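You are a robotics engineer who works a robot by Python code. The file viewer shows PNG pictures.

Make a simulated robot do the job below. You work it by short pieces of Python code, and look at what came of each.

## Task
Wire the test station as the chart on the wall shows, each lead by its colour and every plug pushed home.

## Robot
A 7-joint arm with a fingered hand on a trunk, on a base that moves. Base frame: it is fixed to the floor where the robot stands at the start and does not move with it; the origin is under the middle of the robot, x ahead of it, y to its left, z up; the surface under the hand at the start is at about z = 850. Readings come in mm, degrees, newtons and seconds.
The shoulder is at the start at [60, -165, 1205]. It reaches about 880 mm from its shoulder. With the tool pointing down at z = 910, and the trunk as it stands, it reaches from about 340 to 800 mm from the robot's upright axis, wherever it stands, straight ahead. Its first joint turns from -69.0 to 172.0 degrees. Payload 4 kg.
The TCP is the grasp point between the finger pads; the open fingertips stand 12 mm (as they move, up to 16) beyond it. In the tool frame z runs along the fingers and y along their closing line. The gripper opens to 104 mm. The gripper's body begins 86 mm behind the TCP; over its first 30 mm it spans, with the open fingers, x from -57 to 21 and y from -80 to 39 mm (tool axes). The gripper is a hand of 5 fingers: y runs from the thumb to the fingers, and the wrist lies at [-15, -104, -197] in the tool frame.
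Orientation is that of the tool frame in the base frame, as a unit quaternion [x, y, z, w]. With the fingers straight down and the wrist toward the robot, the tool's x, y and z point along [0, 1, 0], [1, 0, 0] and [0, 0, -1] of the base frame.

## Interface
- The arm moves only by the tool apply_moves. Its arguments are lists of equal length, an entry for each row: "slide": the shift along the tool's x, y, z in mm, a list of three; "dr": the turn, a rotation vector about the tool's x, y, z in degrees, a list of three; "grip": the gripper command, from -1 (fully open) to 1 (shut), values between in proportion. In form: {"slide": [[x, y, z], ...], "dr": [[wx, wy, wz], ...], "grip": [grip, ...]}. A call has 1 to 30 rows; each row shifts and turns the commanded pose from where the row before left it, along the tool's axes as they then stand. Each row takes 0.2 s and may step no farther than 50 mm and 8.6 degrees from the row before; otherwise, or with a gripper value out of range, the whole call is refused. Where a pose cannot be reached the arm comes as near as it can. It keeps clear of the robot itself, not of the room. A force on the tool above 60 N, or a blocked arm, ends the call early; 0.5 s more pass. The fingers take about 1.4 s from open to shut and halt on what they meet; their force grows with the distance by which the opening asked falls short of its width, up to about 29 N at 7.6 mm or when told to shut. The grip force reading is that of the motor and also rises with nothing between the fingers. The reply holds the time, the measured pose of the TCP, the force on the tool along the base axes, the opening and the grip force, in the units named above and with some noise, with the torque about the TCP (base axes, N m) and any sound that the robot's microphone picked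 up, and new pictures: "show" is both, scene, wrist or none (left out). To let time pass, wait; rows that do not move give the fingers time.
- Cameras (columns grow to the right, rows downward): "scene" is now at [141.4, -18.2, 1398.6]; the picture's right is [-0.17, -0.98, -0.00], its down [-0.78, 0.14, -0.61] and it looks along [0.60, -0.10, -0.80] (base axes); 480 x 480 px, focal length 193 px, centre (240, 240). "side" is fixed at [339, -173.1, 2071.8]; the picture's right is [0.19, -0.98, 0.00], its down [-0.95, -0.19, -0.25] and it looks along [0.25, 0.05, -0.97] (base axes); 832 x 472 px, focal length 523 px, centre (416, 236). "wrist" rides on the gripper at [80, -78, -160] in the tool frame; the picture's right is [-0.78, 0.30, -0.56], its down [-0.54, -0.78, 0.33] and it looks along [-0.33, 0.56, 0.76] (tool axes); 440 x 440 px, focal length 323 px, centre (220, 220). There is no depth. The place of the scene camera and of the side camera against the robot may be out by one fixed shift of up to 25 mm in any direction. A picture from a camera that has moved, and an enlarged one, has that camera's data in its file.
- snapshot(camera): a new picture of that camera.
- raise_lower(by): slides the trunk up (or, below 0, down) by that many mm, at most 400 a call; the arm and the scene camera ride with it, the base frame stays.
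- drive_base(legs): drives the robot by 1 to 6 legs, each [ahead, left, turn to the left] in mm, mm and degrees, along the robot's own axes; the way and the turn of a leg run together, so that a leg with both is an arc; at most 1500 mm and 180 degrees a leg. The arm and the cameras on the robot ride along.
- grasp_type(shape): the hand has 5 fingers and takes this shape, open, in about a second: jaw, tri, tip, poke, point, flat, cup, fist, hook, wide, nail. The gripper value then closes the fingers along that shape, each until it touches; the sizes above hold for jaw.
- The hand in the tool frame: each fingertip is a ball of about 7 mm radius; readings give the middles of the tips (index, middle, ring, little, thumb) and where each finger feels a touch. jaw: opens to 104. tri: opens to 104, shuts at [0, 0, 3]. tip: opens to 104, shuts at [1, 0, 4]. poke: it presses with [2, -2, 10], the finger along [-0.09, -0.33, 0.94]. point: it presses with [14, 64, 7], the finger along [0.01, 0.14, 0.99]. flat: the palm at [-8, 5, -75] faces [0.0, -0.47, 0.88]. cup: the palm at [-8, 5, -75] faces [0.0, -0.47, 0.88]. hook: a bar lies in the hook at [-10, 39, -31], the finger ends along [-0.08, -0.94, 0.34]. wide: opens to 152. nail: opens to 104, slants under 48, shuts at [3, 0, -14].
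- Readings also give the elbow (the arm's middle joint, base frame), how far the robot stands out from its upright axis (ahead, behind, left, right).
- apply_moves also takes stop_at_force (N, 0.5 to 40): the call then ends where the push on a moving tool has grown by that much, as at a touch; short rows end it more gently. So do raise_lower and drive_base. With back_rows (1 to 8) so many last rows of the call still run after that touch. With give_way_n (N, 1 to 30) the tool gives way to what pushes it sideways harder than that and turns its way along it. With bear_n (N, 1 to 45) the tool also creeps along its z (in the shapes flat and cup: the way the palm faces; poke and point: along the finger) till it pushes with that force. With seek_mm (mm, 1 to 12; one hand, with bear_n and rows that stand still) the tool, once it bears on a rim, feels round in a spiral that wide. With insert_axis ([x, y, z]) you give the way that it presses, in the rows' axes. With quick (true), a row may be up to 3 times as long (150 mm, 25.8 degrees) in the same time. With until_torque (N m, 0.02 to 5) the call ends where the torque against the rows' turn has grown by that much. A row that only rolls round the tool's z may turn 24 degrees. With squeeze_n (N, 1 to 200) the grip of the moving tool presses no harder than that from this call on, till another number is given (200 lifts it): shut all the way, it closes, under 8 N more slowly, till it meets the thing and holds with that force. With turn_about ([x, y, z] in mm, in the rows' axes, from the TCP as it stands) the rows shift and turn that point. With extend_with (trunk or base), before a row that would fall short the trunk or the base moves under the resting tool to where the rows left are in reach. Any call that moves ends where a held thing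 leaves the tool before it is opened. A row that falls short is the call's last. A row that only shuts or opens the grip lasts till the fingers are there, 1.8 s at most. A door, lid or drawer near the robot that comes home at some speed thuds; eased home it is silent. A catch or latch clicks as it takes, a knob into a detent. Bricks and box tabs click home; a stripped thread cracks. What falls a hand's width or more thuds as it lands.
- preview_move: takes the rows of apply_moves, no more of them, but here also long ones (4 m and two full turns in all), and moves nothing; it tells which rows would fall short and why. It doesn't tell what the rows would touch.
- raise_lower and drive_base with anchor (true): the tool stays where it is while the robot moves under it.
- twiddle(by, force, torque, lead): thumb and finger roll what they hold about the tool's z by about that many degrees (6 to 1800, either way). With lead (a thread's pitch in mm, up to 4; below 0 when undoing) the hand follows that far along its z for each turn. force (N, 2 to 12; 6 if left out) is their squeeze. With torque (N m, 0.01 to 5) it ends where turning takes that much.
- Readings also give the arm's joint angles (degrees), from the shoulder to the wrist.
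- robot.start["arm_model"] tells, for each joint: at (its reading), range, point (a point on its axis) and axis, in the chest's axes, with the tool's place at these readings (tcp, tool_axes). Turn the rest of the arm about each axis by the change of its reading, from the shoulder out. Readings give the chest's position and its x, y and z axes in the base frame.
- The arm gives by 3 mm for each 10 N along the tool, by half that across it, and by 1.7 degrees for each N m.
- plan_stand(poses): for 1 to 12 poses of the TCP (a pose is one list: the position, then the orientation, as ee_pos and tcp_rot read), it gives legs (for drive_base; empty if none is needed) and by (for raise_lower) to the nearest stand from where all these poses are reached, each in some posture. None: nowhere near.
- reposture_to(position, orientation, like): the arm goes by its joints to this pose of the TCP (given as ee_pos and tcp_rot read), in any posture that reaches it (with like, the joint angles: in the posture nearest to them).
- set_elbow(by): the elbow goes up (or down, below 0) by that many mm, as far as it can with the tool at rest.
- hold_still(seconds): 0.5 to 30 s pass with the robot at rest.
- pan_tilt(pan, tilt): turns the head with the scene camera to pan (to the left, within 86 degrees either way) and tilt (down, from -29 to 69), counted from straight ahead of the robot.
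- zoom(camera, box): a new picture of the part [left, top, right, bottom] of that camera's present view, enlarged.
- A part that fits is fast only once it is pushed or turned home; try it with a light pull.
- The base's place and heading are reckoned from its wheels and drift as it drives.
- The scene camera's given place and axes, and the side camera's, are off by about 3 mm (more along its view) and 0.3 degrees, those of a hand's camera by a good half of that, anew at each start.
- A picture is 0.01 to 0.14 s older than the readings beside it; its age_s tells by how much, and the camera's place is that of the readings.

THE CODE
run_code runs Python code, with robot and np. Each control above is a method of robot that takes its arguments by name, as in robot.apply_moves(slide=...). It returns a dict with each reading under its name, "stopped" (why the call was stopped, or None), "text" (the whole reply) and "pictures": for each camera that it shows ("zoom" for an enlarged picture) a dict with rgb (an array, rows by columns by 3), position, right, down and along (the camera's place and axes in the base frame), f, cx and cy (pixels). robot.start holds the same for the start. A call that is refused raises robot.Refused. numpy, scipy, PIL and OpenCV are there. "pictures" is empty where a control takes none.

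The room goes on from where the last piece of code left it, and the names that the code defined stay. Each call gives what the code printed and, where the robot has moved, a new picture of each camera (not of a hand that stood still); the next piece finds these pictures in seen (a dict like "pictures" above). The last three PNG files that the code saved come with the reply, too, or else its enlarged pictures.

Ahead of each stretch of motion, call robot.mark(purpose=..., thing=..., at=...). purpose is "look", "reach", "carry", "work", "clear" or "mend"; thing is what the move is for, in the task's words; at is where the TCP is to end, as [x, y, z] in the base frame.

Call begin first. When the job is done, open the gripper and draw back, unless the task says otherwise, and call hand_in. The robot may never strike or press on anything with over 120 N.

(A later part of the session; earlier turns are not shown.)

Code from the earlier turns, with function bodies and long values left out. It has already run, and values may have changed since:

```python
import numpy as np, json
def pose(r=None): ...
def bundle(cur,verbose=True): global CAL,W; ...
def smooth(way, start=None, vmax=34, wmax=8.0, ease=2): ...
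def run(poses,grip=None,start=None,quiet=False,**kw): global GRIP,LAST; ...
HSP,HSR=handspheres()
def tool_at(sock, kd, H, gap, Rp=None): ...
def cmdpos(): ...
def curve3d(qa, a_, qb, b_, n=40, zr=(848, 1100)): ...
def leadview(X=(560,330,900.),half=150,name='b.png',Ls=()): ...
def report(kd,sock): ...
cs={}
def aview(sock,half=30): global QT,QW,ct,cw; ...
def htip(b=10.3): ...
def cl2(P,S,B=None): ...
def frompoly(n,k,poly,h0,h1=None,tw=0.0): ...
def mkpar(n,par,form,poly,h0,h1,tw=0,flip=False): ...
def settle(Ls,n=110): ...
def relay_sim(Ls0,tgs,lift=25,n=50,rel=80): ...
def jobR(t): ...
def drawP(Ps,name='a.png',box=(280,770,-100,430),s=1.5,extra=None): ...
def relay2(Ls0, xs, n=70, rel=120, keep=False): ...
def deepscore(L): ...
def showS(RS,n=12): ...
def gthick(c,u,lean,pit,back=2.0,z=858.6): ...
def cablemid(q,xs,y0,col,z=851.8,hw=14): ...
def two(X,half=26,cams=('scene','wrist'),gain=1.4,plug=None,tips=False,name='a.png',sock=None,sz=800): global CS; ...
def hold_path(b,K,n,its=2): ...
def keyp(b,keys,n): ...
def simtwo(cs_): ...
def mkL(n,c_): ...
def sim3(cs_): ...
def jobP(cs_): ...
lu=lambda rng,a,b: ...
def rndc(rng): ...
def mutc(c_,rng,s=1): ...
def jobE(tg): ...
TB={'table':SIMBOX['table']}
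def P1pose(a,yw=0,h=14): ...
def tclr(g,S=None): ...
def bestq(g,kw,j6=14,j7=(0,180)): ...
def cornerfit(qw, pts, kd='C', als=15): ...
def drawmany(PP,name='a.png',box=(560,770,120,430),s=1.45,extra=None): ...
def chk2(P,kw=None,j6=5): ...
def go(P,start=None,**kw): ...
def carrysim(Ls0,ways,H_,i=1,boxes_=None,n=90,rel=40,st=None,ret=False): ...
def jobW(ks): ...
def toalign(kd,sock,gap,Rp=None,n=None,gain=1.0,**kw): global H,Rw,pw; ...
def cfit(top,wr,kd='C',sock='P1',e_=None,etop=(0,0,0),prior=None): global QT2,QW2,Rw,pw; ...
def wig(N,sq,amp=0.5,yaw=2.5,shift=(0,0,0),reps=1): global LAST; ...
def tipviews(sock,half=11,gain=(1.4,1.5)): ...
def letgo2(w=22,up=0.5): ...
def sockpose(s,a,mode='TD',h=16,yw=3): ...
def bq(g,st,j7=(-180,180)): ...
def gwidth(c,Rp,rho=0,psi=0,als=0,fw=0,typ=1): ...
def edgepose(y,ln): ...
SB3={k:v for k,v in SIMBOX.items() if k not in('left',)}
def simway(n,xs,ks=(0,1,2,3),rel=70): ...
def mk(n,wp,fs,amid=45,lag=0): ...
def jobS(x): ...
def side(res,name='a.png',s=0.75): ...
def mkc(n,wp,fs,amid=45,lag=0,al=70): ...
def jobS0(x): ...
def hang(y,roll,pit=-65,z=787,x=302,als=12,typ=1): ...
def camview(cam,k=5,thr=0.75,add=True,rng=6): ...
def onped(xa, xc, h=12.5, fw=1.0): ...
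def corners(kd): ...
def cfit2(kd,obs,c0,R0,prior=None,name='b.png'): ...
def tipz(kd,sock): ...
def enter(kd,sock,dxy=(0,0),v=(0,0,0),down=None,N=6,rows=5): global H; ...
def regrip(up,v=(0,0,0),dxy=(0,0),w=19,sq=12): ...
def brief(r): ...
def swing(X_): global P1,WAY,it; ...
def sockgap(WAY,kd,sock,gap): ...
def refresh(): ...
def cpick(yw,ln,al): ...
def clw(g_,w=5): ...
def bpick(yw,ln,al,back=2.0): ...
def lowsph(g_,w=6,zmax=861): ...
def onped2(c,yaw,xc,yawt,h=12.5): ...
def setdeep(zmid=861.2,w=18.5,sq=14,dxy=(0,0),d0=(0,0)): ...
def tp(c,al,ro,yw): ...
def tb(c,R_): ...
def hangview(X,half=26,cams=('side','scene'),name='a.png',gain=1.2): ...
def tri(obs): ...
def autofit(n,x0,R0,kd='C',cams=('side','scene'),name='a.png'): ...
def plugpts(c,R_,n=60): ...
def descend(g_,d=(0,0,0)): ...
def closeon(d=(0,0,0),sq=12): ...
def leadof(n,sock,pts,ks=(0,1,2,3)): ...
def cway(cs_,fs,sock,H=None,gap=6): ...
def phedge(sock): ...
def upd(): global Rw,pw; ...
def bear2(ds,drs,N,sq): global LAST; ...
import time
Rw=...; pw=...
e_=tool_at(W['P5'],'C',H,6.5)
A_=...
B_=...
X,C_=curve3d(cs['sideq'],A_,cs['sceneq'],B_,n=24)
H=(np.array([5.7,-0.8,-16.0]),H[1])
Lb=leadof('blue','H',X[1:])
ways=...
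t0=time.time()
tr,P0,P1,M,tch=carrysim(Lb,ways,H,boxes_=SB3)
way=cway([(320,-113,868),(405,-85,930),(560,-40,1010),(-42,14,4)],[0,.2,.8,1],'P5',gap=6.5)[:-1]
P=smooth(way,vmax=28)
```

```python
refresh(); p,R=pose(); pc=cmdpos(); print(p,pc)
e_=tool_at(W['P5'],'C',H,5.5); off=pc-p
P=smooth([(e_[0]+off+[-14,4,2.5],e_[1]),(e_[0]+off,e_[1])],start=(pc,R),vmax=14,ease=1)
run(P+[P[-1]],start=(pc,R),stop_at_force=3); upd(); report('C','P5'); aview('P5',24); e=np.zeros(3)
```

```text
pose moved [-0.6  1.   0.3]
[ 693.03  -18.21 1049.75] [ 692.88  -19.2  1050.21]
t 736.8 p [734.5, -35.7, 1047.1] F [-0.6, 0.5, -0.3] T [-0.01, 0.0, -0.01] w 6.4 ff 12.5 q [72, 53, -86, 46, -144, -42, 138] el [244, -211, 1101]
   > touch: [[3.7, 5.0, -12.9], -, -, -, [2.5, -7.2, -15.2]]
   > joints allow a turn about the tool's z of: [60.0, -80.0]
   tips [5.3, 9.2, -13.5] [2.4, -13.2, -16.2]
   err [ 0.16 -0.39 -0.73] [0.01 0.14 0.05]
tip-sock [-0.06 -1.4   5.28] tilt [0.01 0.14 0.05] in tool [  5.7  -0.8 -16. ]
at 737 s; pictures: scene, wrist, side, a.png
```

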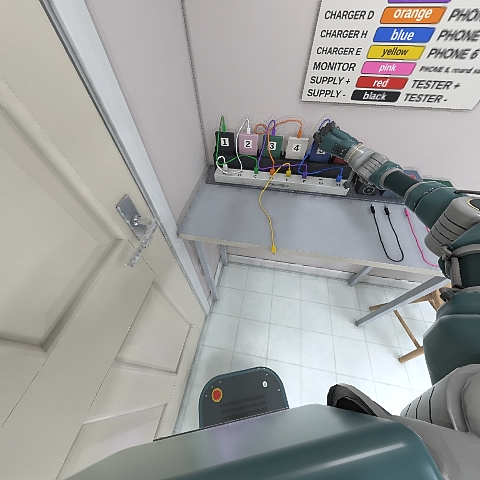

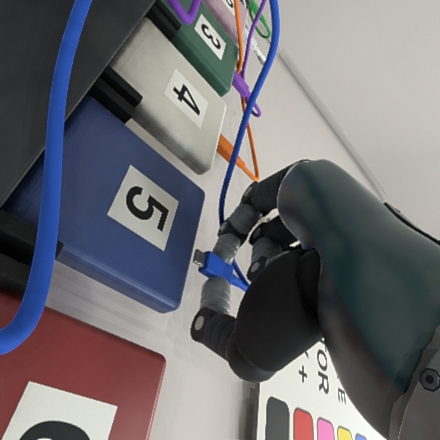

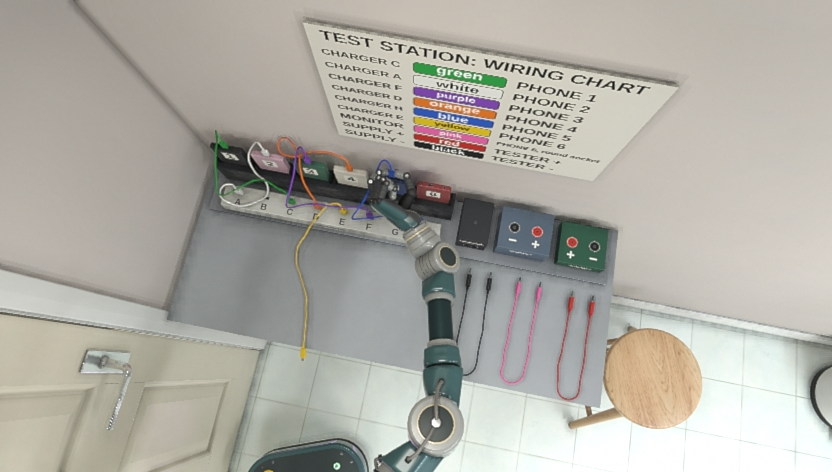

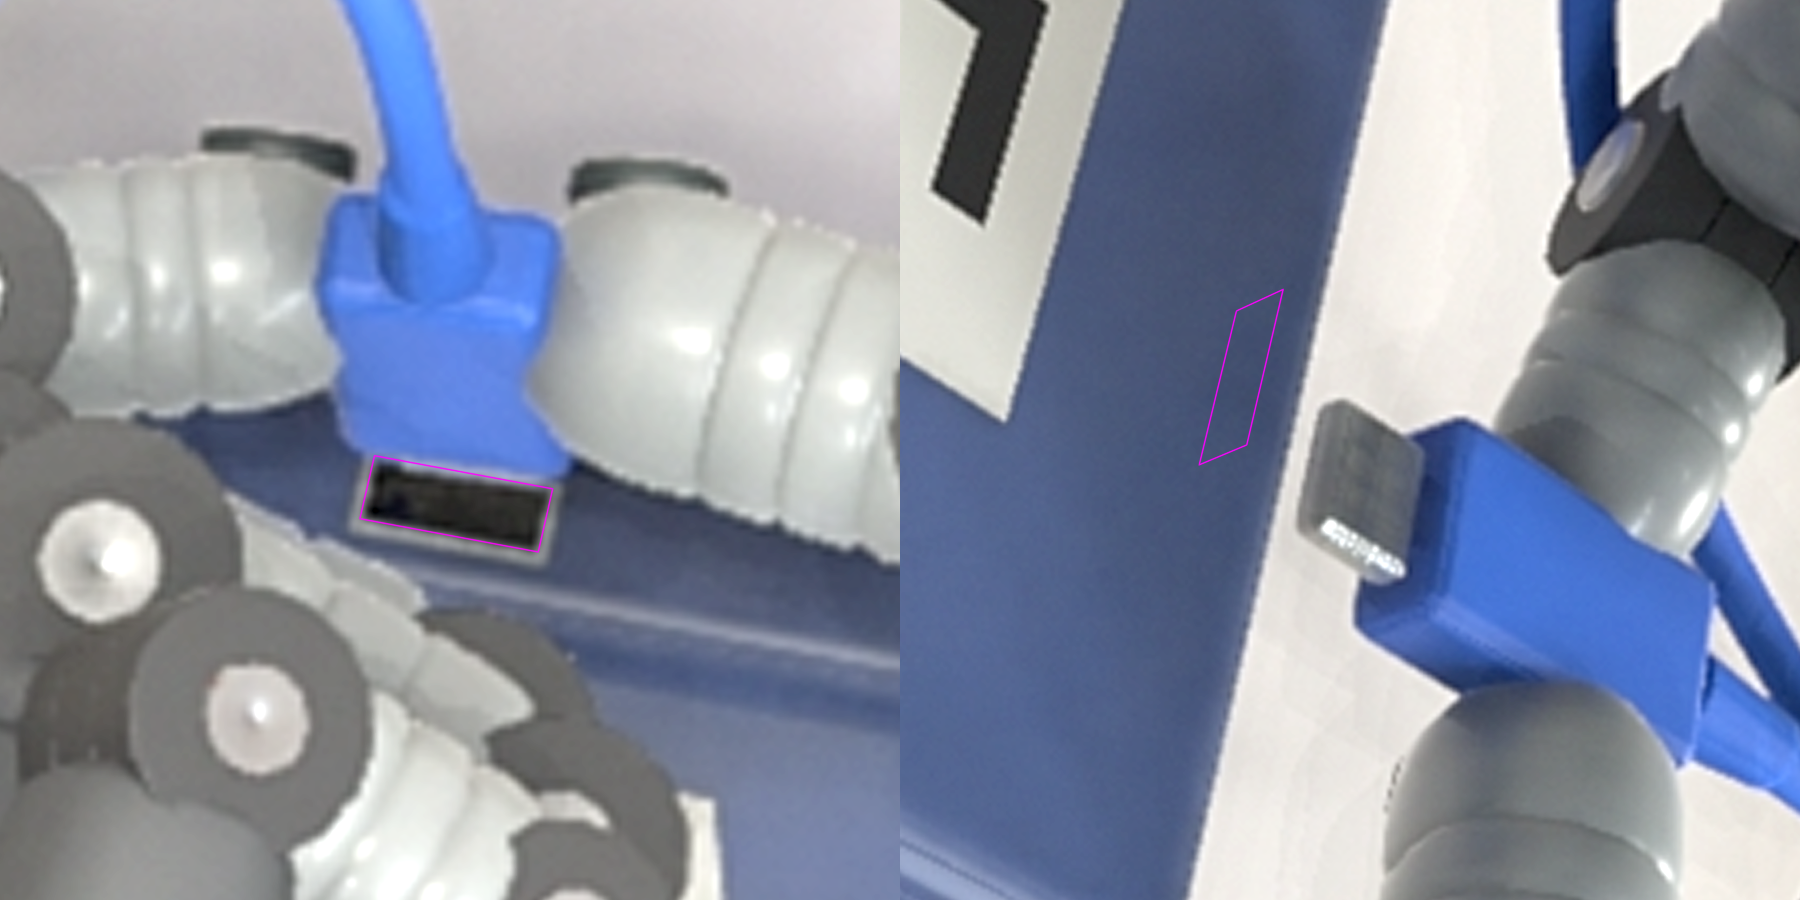

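```python
cfit(dict(rlb=(338,204),rrb=(554,227),rrf=(539,323),rlf=(325,298),flf=(347,443),frf=(560,472)),dict(flf=(562,424),frf=(535,598),frb=(460,621),rlf=(807,579),tlf=(443,402),trf=(417,535),trb=(400,532)),'C','P5')
```

```text
fit [ 0.61  0.64  1.54 -2.12 -0.96  1.51] res [ 1.7 -4.8 -0.3 -2.3 -2.5  2.2 -1.3  0.3  2.9 -0.   0.9  0.4  0.4 -2.7 -1.5 -0.3 -2.8  0.9  5.   0.7  0.8  0.4  1.4 -3.8 -0.9  0.1]
tip-sock [ 0.85 -1.39  6.83] tilt [-2.11 -0.82  1.56] in tool [  4.36  -0.16 -15.02]
at 737 s; pictures: a.png
```

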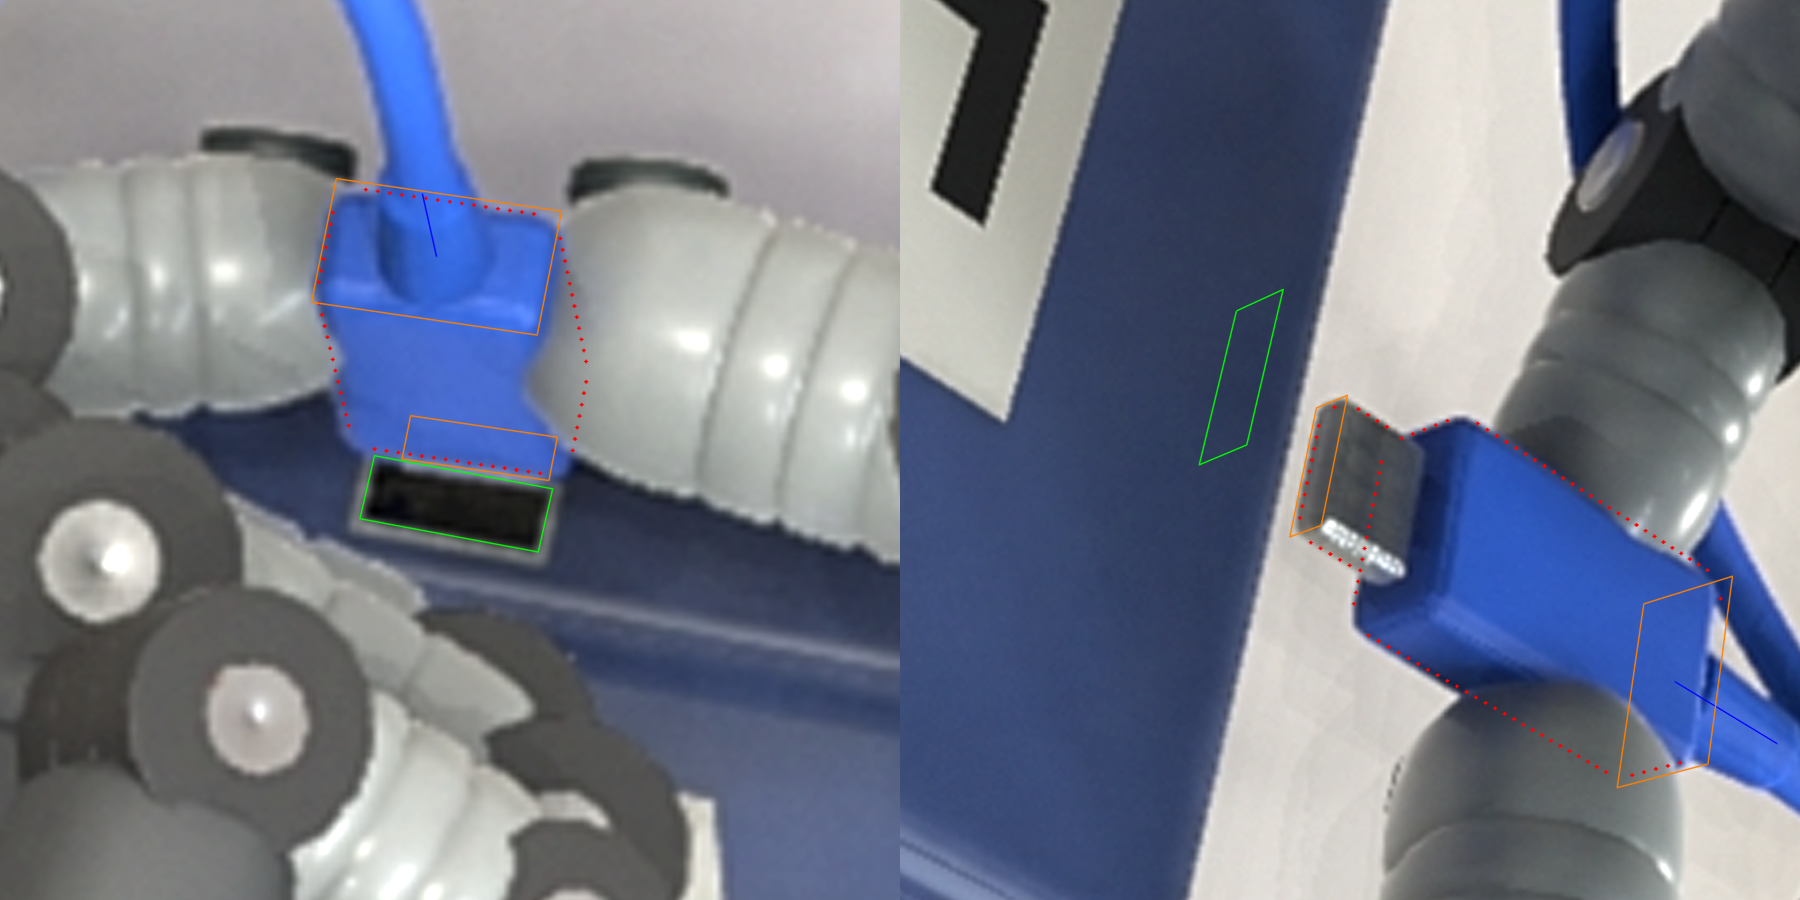

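```python
toalign('C','P5',2.2,stop_at_force=2.5); aview('P5',20)
```

```text
t 737.6 p [734.8, -35.7, 1043.3] F [-0.1, 0.6, 0.5] T [-0.02, 0.01, 0.01] w 6.4 ff 11.9 q [71, 53, -84, 47, -141, -40, 136] el [242, -216, 1099]
   > touch: [[4.3, 5.1, -14.2], -, -, -, [3.4, -6.9, -14.6]]
   > joints allow a turn about the tool's z of: [70.0, -80.0]
   tips [5.3, 9.2, -13.5] [2.4, -13.2, -16.2]
   err [ 1.1  -0.51  0.25] [ 0.01 -0.2   0.23]
tip-sock [ 0.84 -0.17  3.11] tilt [ 0.01 -0.2   0.23] in tool [  4.36  -0.16 -15.02]
at 738 s; pictures: scene, wrist, side, a.png
```

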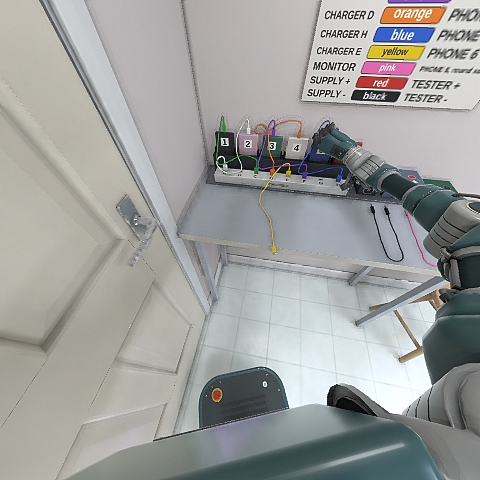

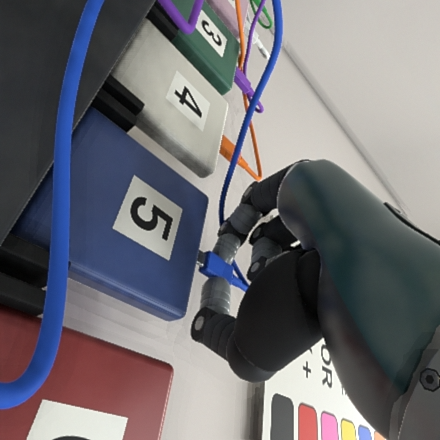

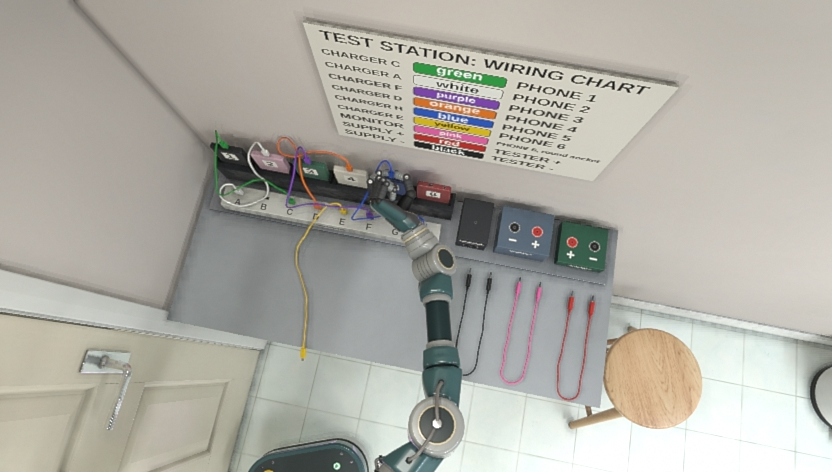

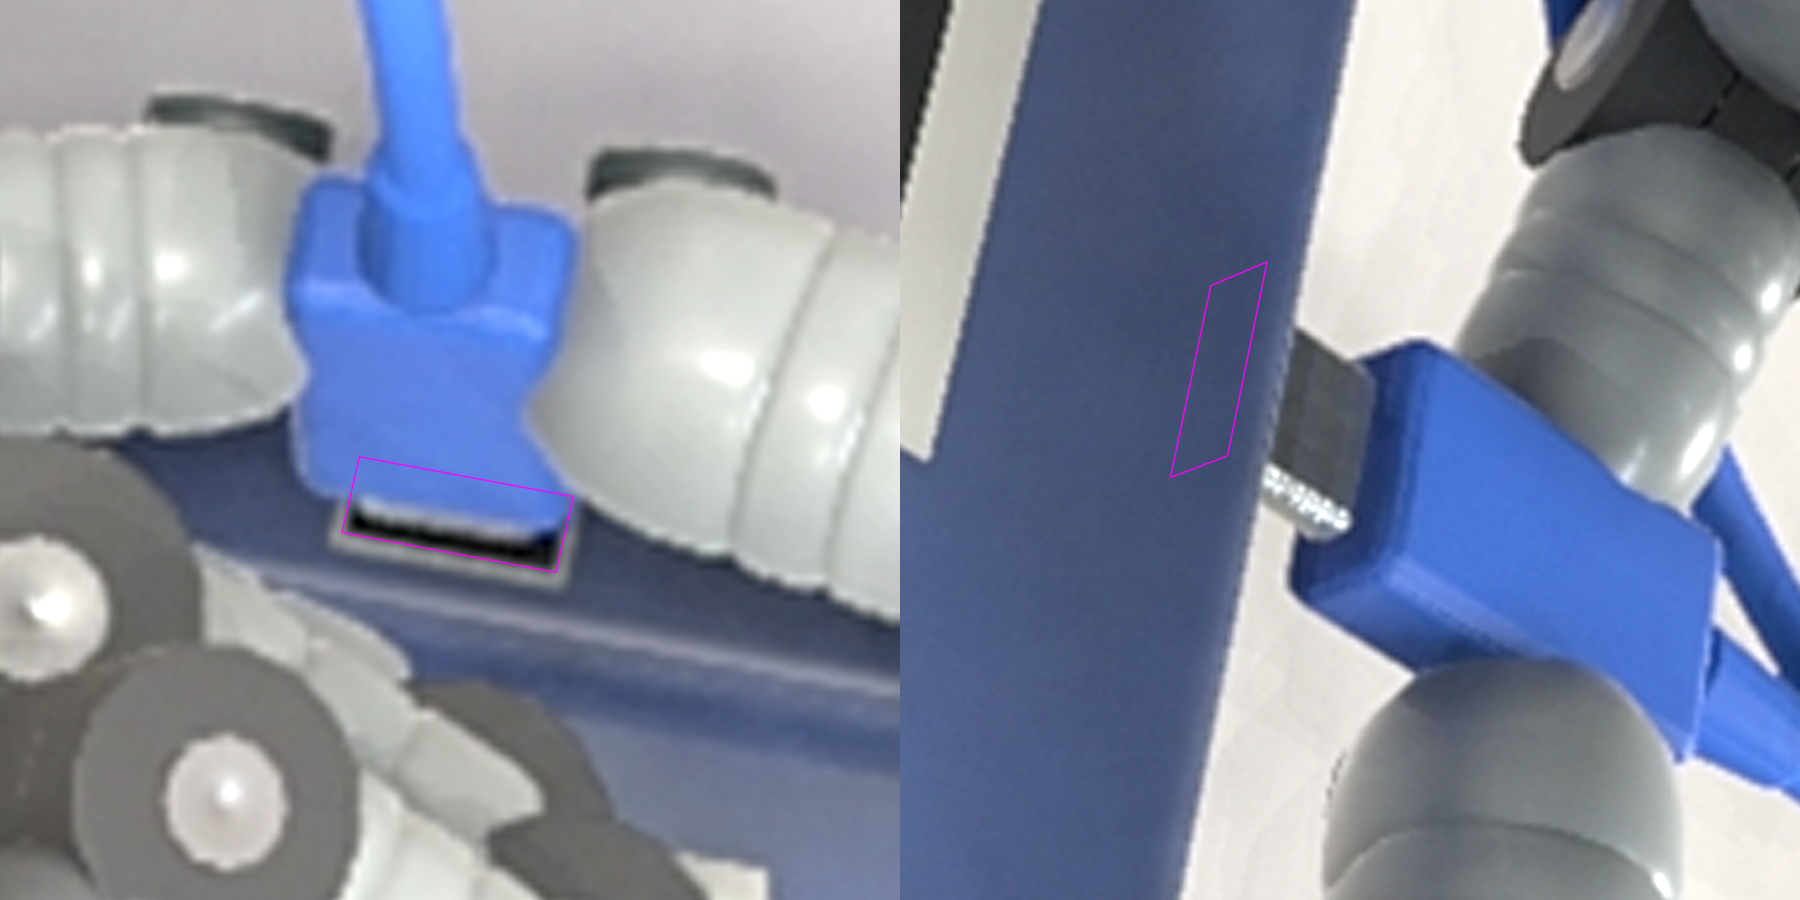

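```python
cfit(dict(rlb=(312,183),rrb=(574,216),rrf=(555,335),rlf=(292,300),flf=(307,486),frf=(562,522),tlf=(365,508),trf=(533,536)),dict(flf=(520,346),frf=(485,568),frb=(394,594),rlf=(812,542)),'C','P5')
```

```text
fit [-0.41  0.08 -0.99 -0.04  1.92  1.75] res [ 2.9 -3.9 -0.4 -2.2 -2.4  1.1  1.  -0.1  2.8  0.6  0.5  1.3  2.3 -0.7  0.6 -1.7  4.1 -3.4  0.6 -3.5 -2.  -3.4  7.1 -0.3]
tip-sock [-0.14 -0.11  2.13] tilt [-0.02  1.72  1.98] in tool [  5.27  -0.13 -15.6 ]
at 738 s; pictures: a.png
```

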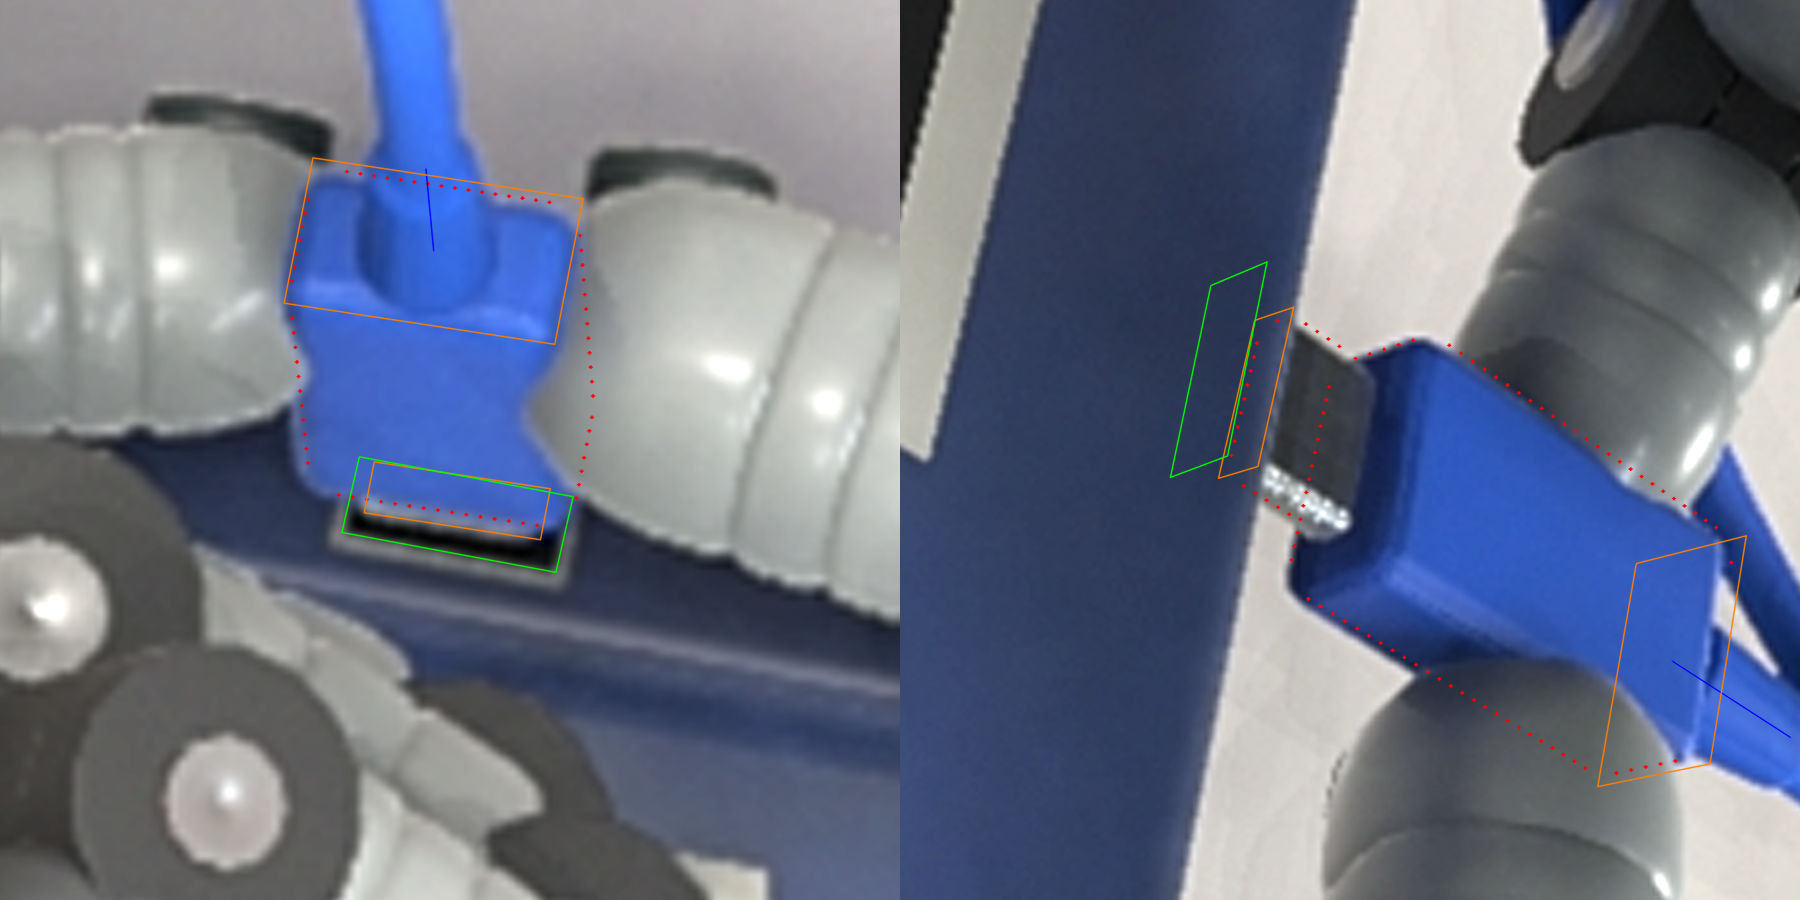

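```python
robot.mark(purpose='work',thing='press blue small plug home in phone 5',at=(pose()[0]-[0,0,9]).tolist())
enter('C','P5',(0,-0.1),v=(0,-0.5,-1),N=6); upd(); aview('P5',20)
```

```text
t 739.2 p [733.4, -34.7, 1041.8] F [-0.3, 0.9, 1.7] T [0.0, 0.03, -0.02] w 6.6 ff 12.5 q [69, 53, -82, 48, -140, -39, 134] el [244, -215, 1088]
   > touch: [[4.3, 5.8, -13.8], -, -, -, [1.3, -7.1, -14.7]]
   > joints allow a turn about the tool's z of: [70.0, -190.0]
   > stopped in row 4: the force on the tool changed by as much as was asked; the commanded pose now lies on the row's line, as far along as the tool got
   tips [4.6, 9.2, -12.8] [2.4, -11.6, -16.4]
   err [-0.15  0.69  2.81] [-0.03  0.07 -0.17]
tip [-1.37  1.18  0.52]
t 740.3 p [732.0, -36.3, 1040.3] F [0.6, 0.5, 5.3] T [0.0, 0.1, 0.0] w 6.1 ff 12.2 q [69, 53, -82, 47, -140, -40, 134] el [244, -213, 1090]
   > mean force: [-0.08, 0.36, 3.95]
   > touch: [[4.0, 5.7, -14.0], -, -, -, [1.5, -7.1, -14.8]]
   > joints allow a turn about the tool's z of: [60.0, -190.0]
   tips [4.6, 9.2, -12.8] [0.5, -12.1, -16.2]
tip [-2.7  -0.42 -1.02]
at 740 s; pictures: scene, wrist, side, a.png
```

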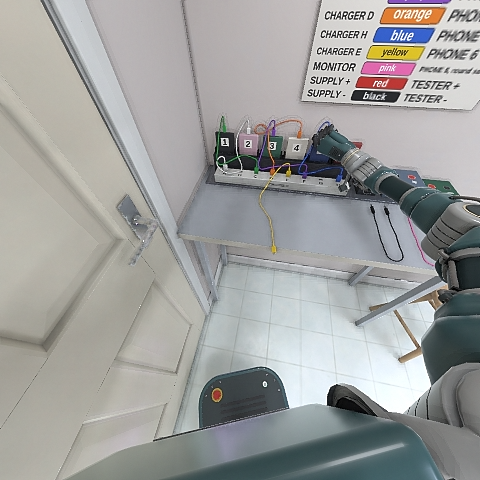

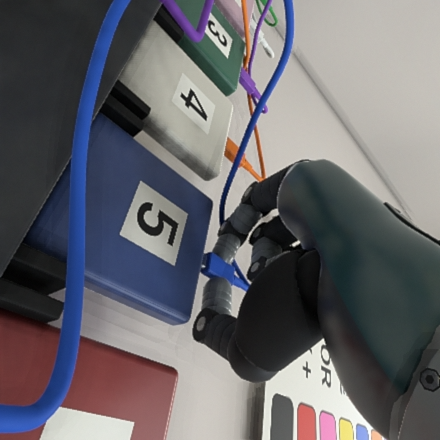

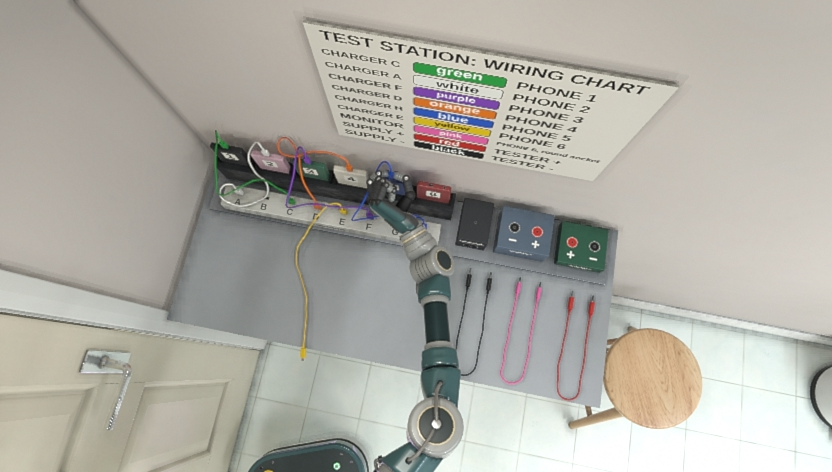

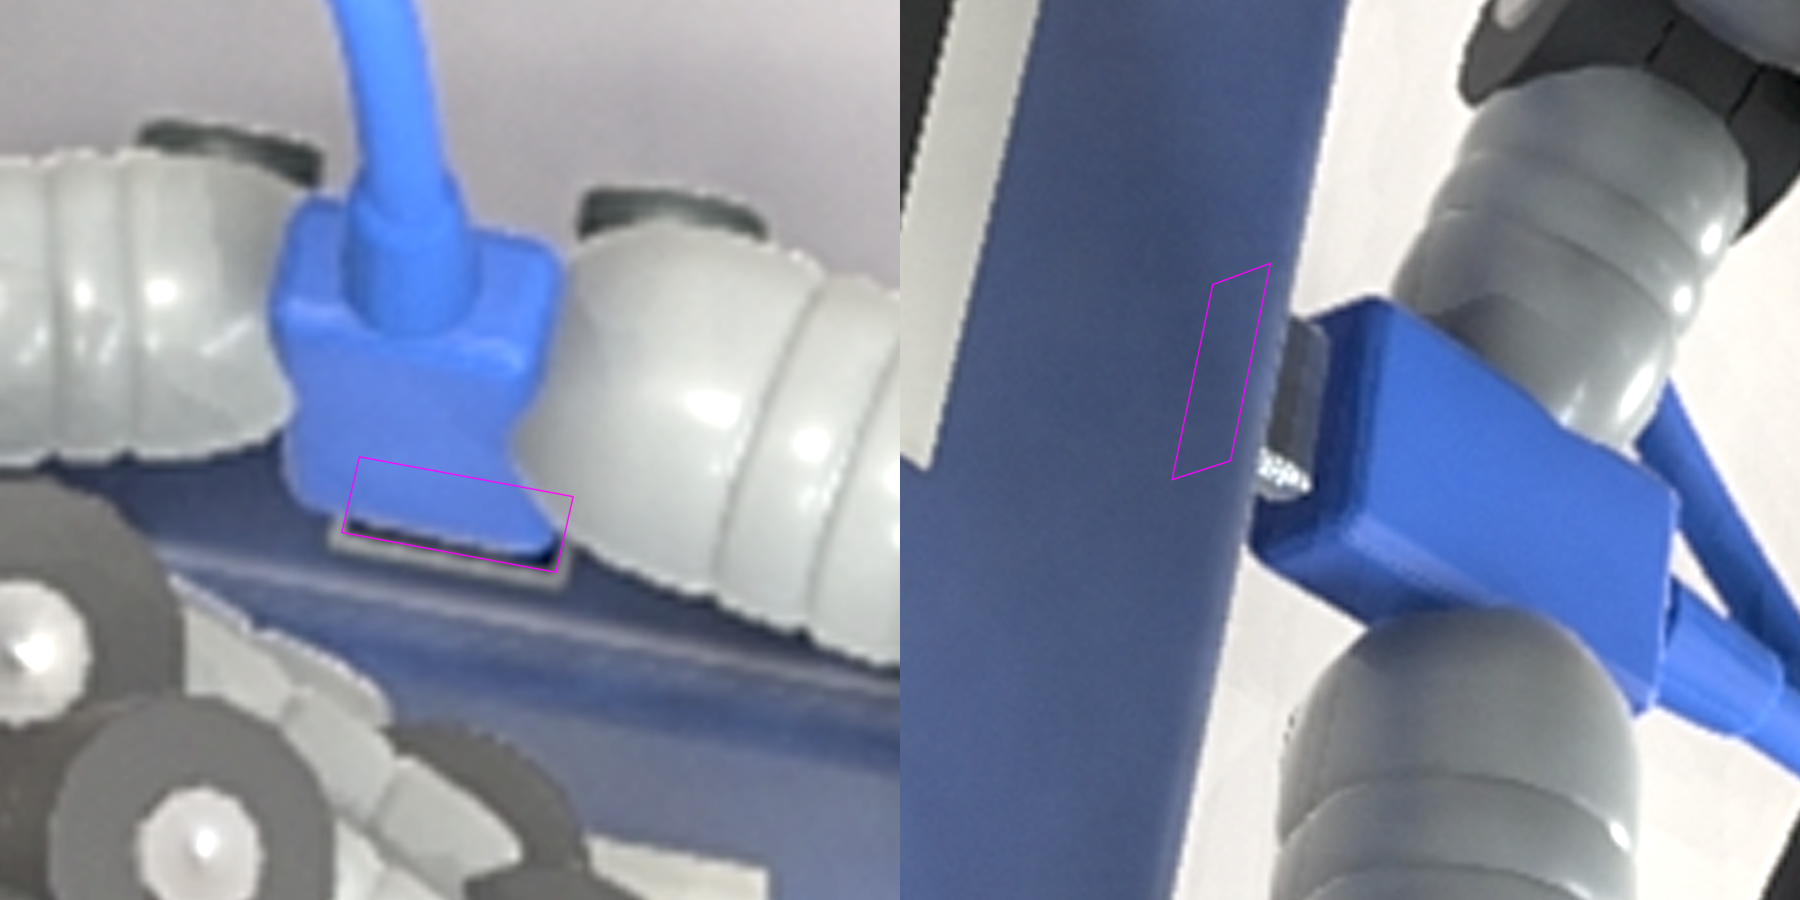

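```python
refresh(); upd()
cfit(dict(rlb=(298,205),rrb=(561,247),rrf=(538,364),rlf=(276,322),flf=(292,500),frf=(545,548)),dict(flf=(480,303),frf=(447,522),frb=(354,548),rlf=(772,493)),'C','P5')
```

```text
pose moved [ 1.9  2.5 -0.9]
fit [ 0.7  -1.48  1.2  -0.52 -0.73 -1.59] res [ 3.8 -3.8 -0.9 -1.6 -3.7  2.3  0.5  0.   4.1  0.1  1.4  0.1  1.4 -2.8 -0.1 -1.3 -2.1  0.3  6.5 -0. ]
tip-sock [ 0.15  0.42 -0.67] tilt [-0.55  0.41 -0.8 ] in tool [  4.04  -1.54 -14.8 ]
at 740 s; pictures: a.png
```

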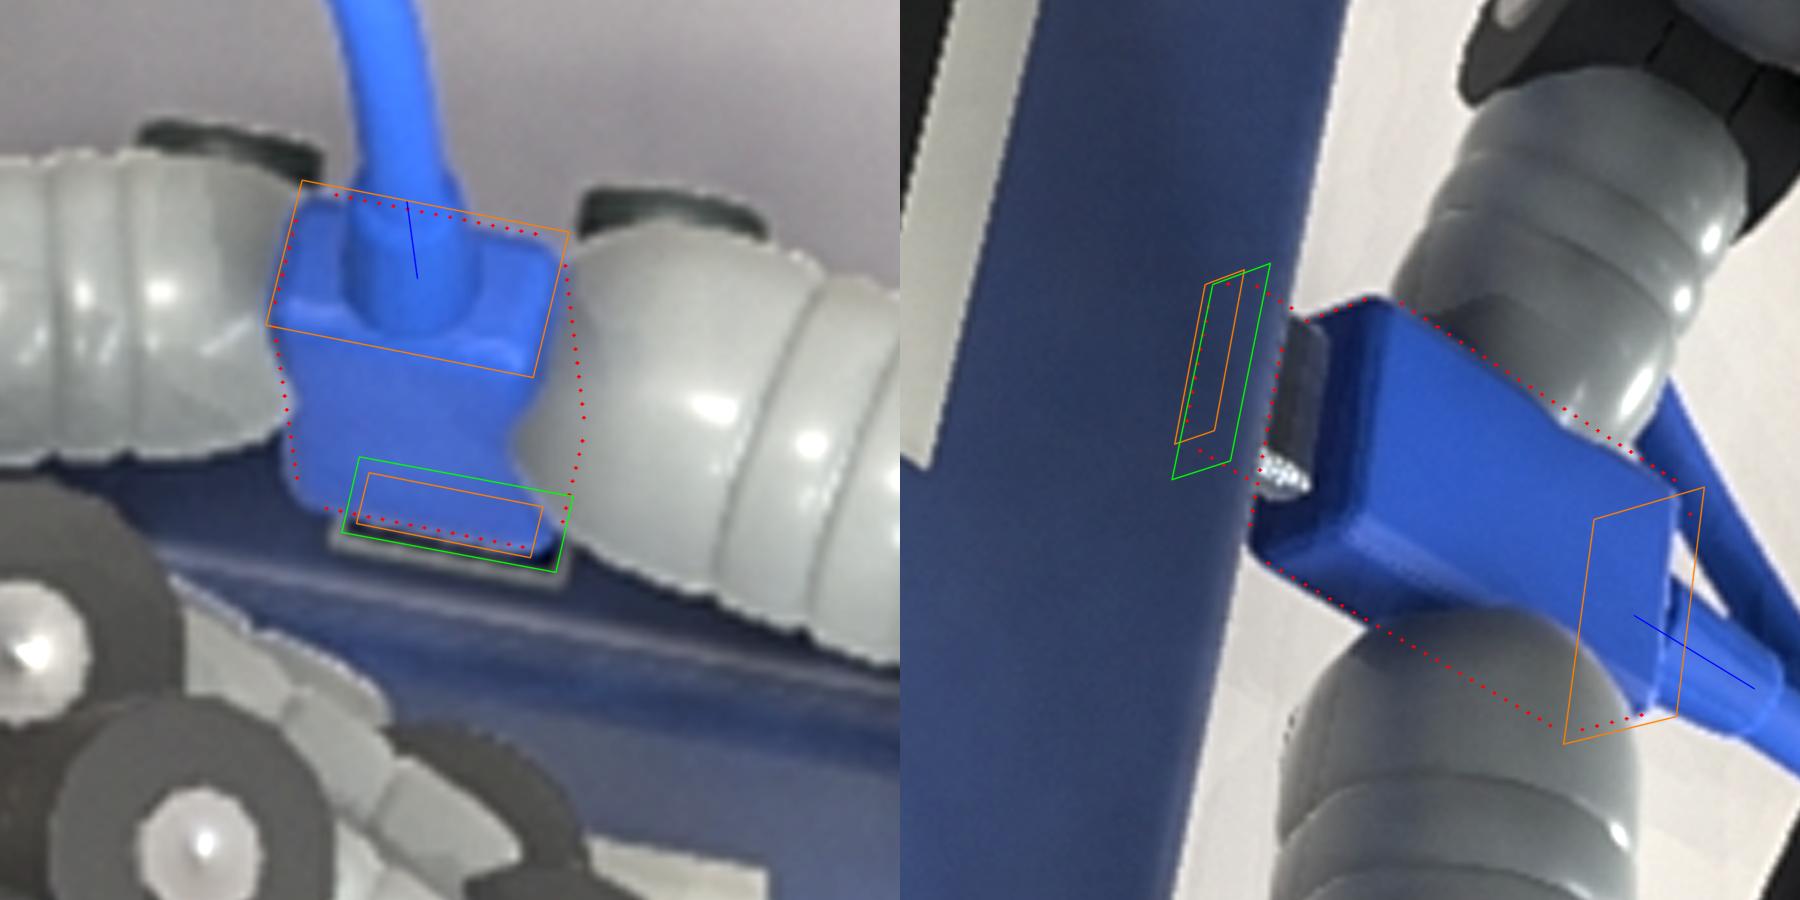

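```python
p,R=pose(); H=(R.T@(pw-p),R.T@Rw)
wig(8,13,amp=.4,yaw=2,shift=(0,-.4,0)); print(tipz('C','P5')); upd(); aview('P5',20)
```

```text
t 742.3 p [733.8, -36.8, 1038.1] F [0.2, 0.0, 7.3] T [0.01, 0.14, -0.03] w 5.5 ff 12.5 q [69, 52, -82, 47, -140, -40, 134] el [242, -214, 1088]
   > mean force: [0.13, 0.12, 7.27]
   > touch: [[2.5, 5.4, -14.4], -, -, -, [0.7, -6.6, -14.5]]
   > joints allow a turn about the tool's z of: [60.0, -190.0]
   tips [3.2, 8.3, -13.5] [0.5, -12.1, -16.2]
went 1.343902373222818
[ 0.12 -2.46 -2.09]
at 742 s; pictures: scene, wrist, side, a.png
```

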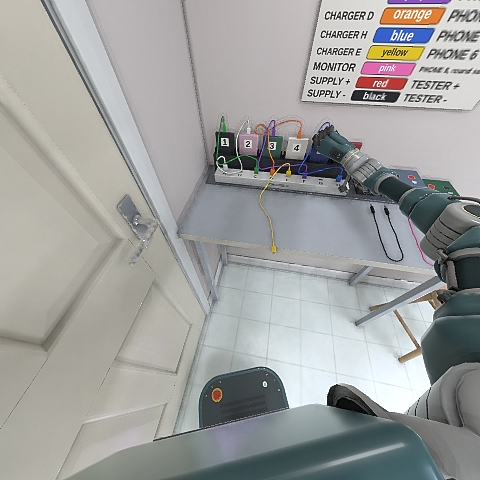

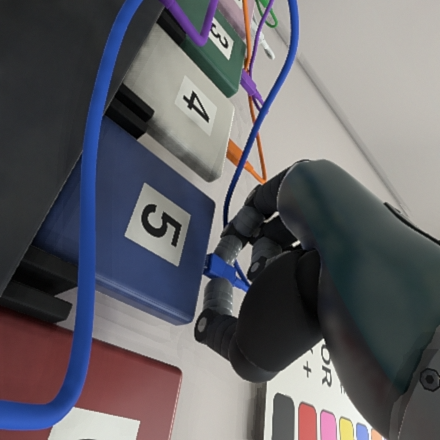

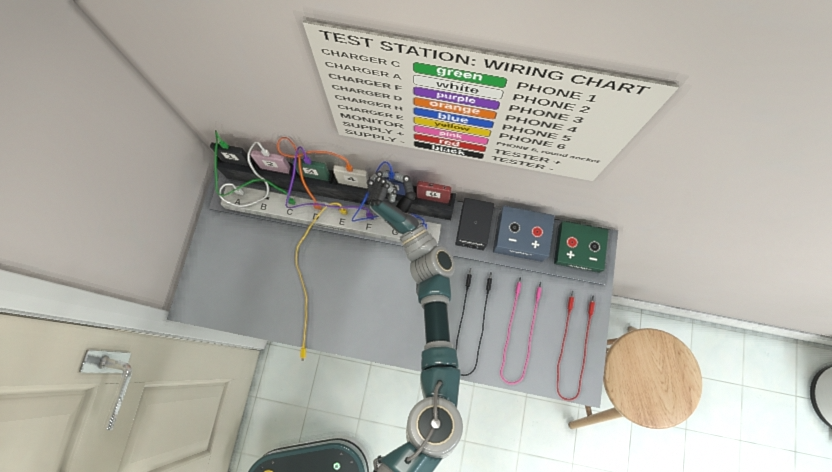

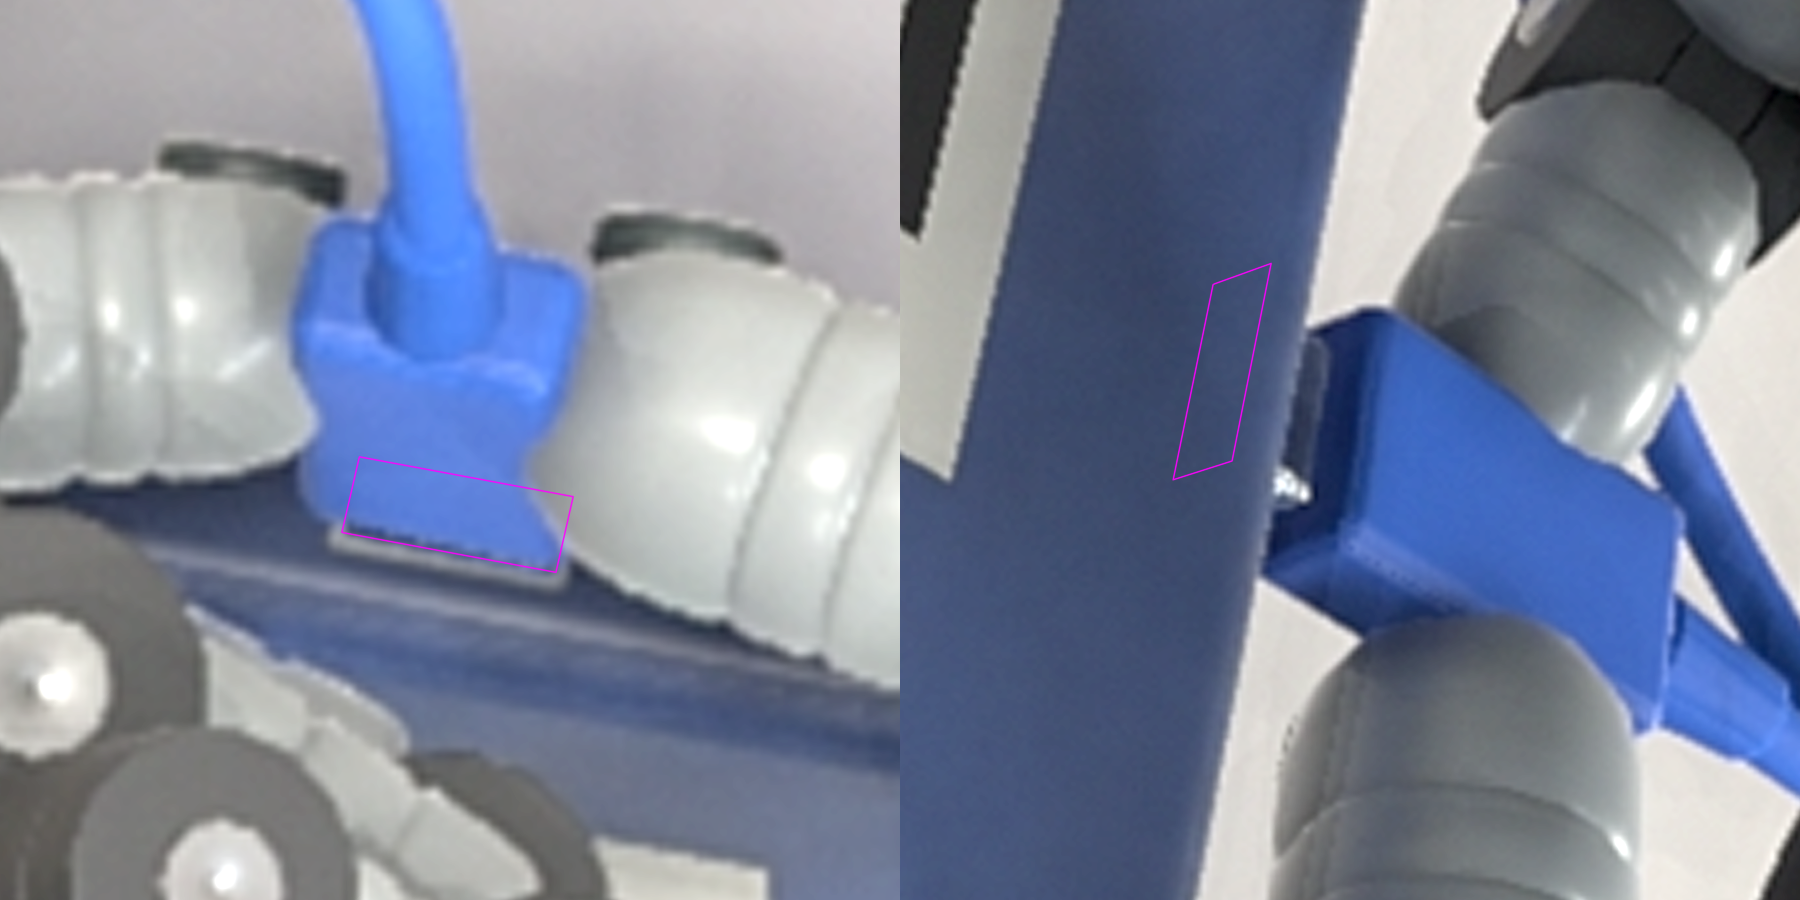

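```python
cfit(dict(rlb=(322,228),rrb=(583,272),rrf=(560,392),rlf=(297,345),flf=(310,512),frf=(560,562)),dict(flf=(482,314),frf=(445,530),rlf=(778,512)),'C','P5')
```

```text
fit [-0.47  1.99  1.15  1.02 -0.93 -0.02] res [ 3.5 -4.1 -0.4 -2.  -3.2  1.3  1.3  0.1  3.   0.1  1.4  0.   0.8 -3.  -0.5 -0.9  6.1 -0.6]
tip-sock [-0.07 -0.17 -0.94] tilt [ 0.73 -0.75 -0.73] in tool [  3.09   0.59 -14.85]
at 742 s; pictures: a.png
```

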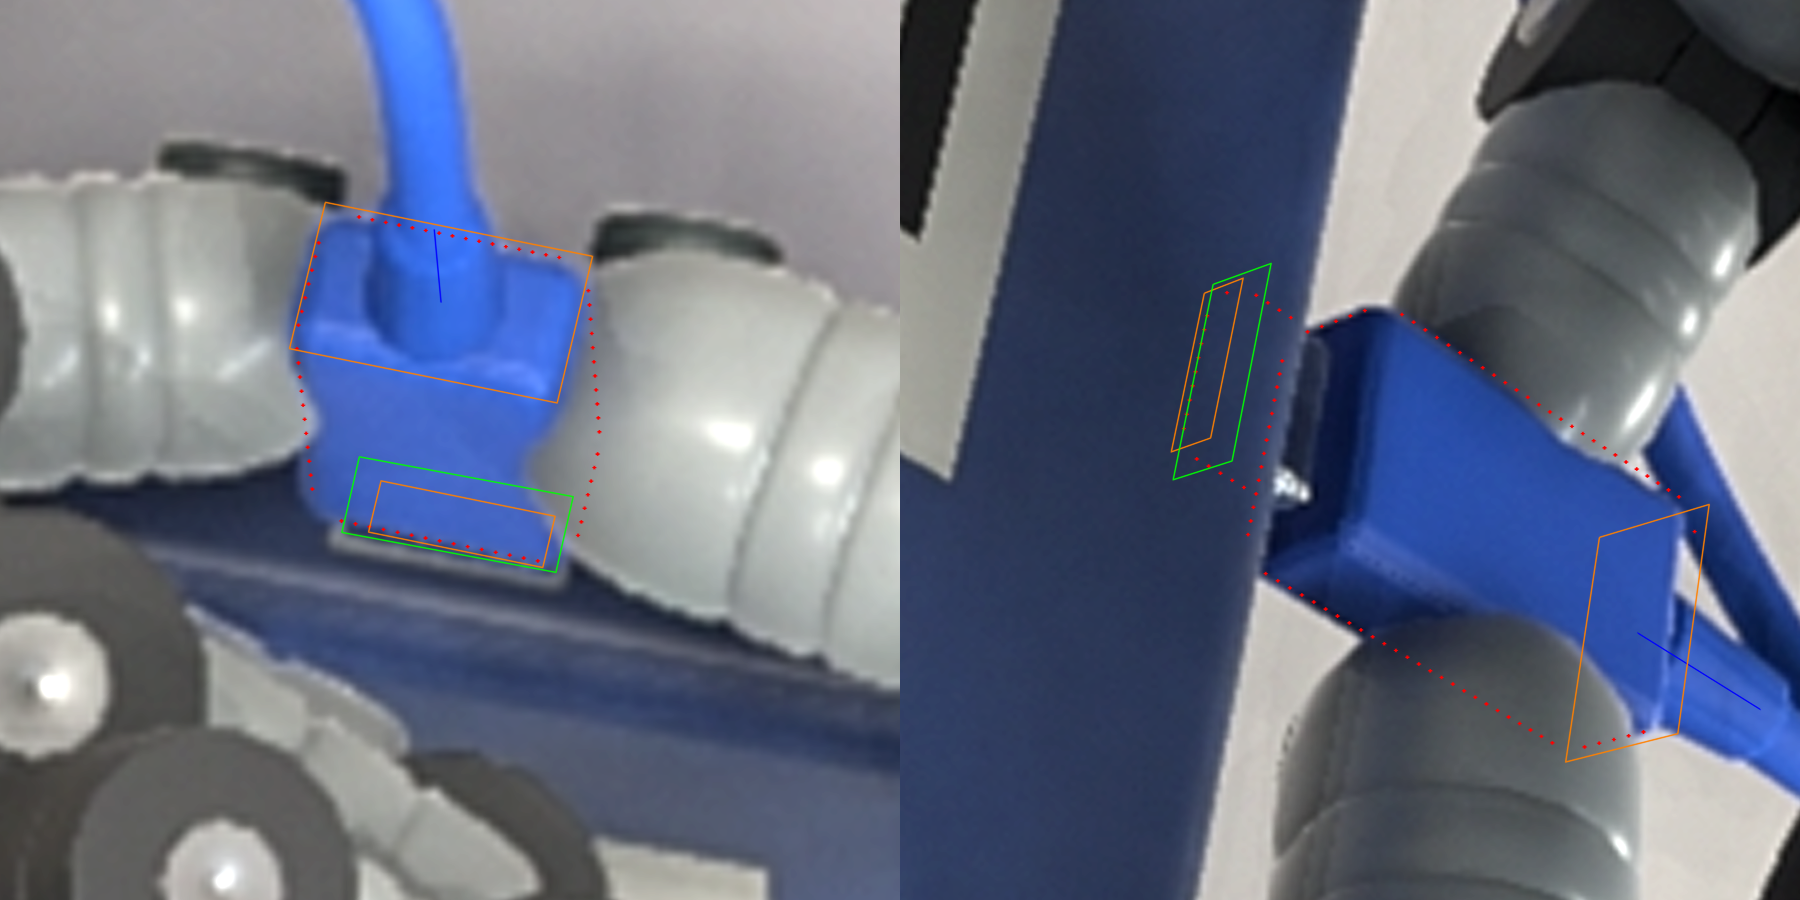

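```python
p,R=pose(); H=(R.T@(pw-p),R.T@Rw)
bear2([(0,-.15,0)]*3+[(0,0,0)]*4,[(0.8,0,0)]*3+[(0,0,0)]*4,13,17); print(tipz('C','P5')); upd(); aview('P5',20)
```

```text
t 743.9 p [732.7, -36.3, 1034.2] F [0.9, 0.6, 12.1] T [0.01, 0.17, 0.02] w 3.9 ff 17.0 q [68, 51, -82, 45, -138, -42, 134] el [244, -208, 1085]
   > mean force: [0.04, 0.3, 11.11]
   > touch: [[2.7, 4.5, -13.5], -, -, -, [-0.4, -7.3, -15.4]]
   > joints allow a turn about the tool's z of: [50.0, -190.0]
   tips [3.8, 8.8, -12.5] [-1.3, -12.0, -16.0]
went 3.8999999999998636
[-1.21  1.12 -4.8 ]
at 744 s; pictures: scene, wrist, side, a.png
```

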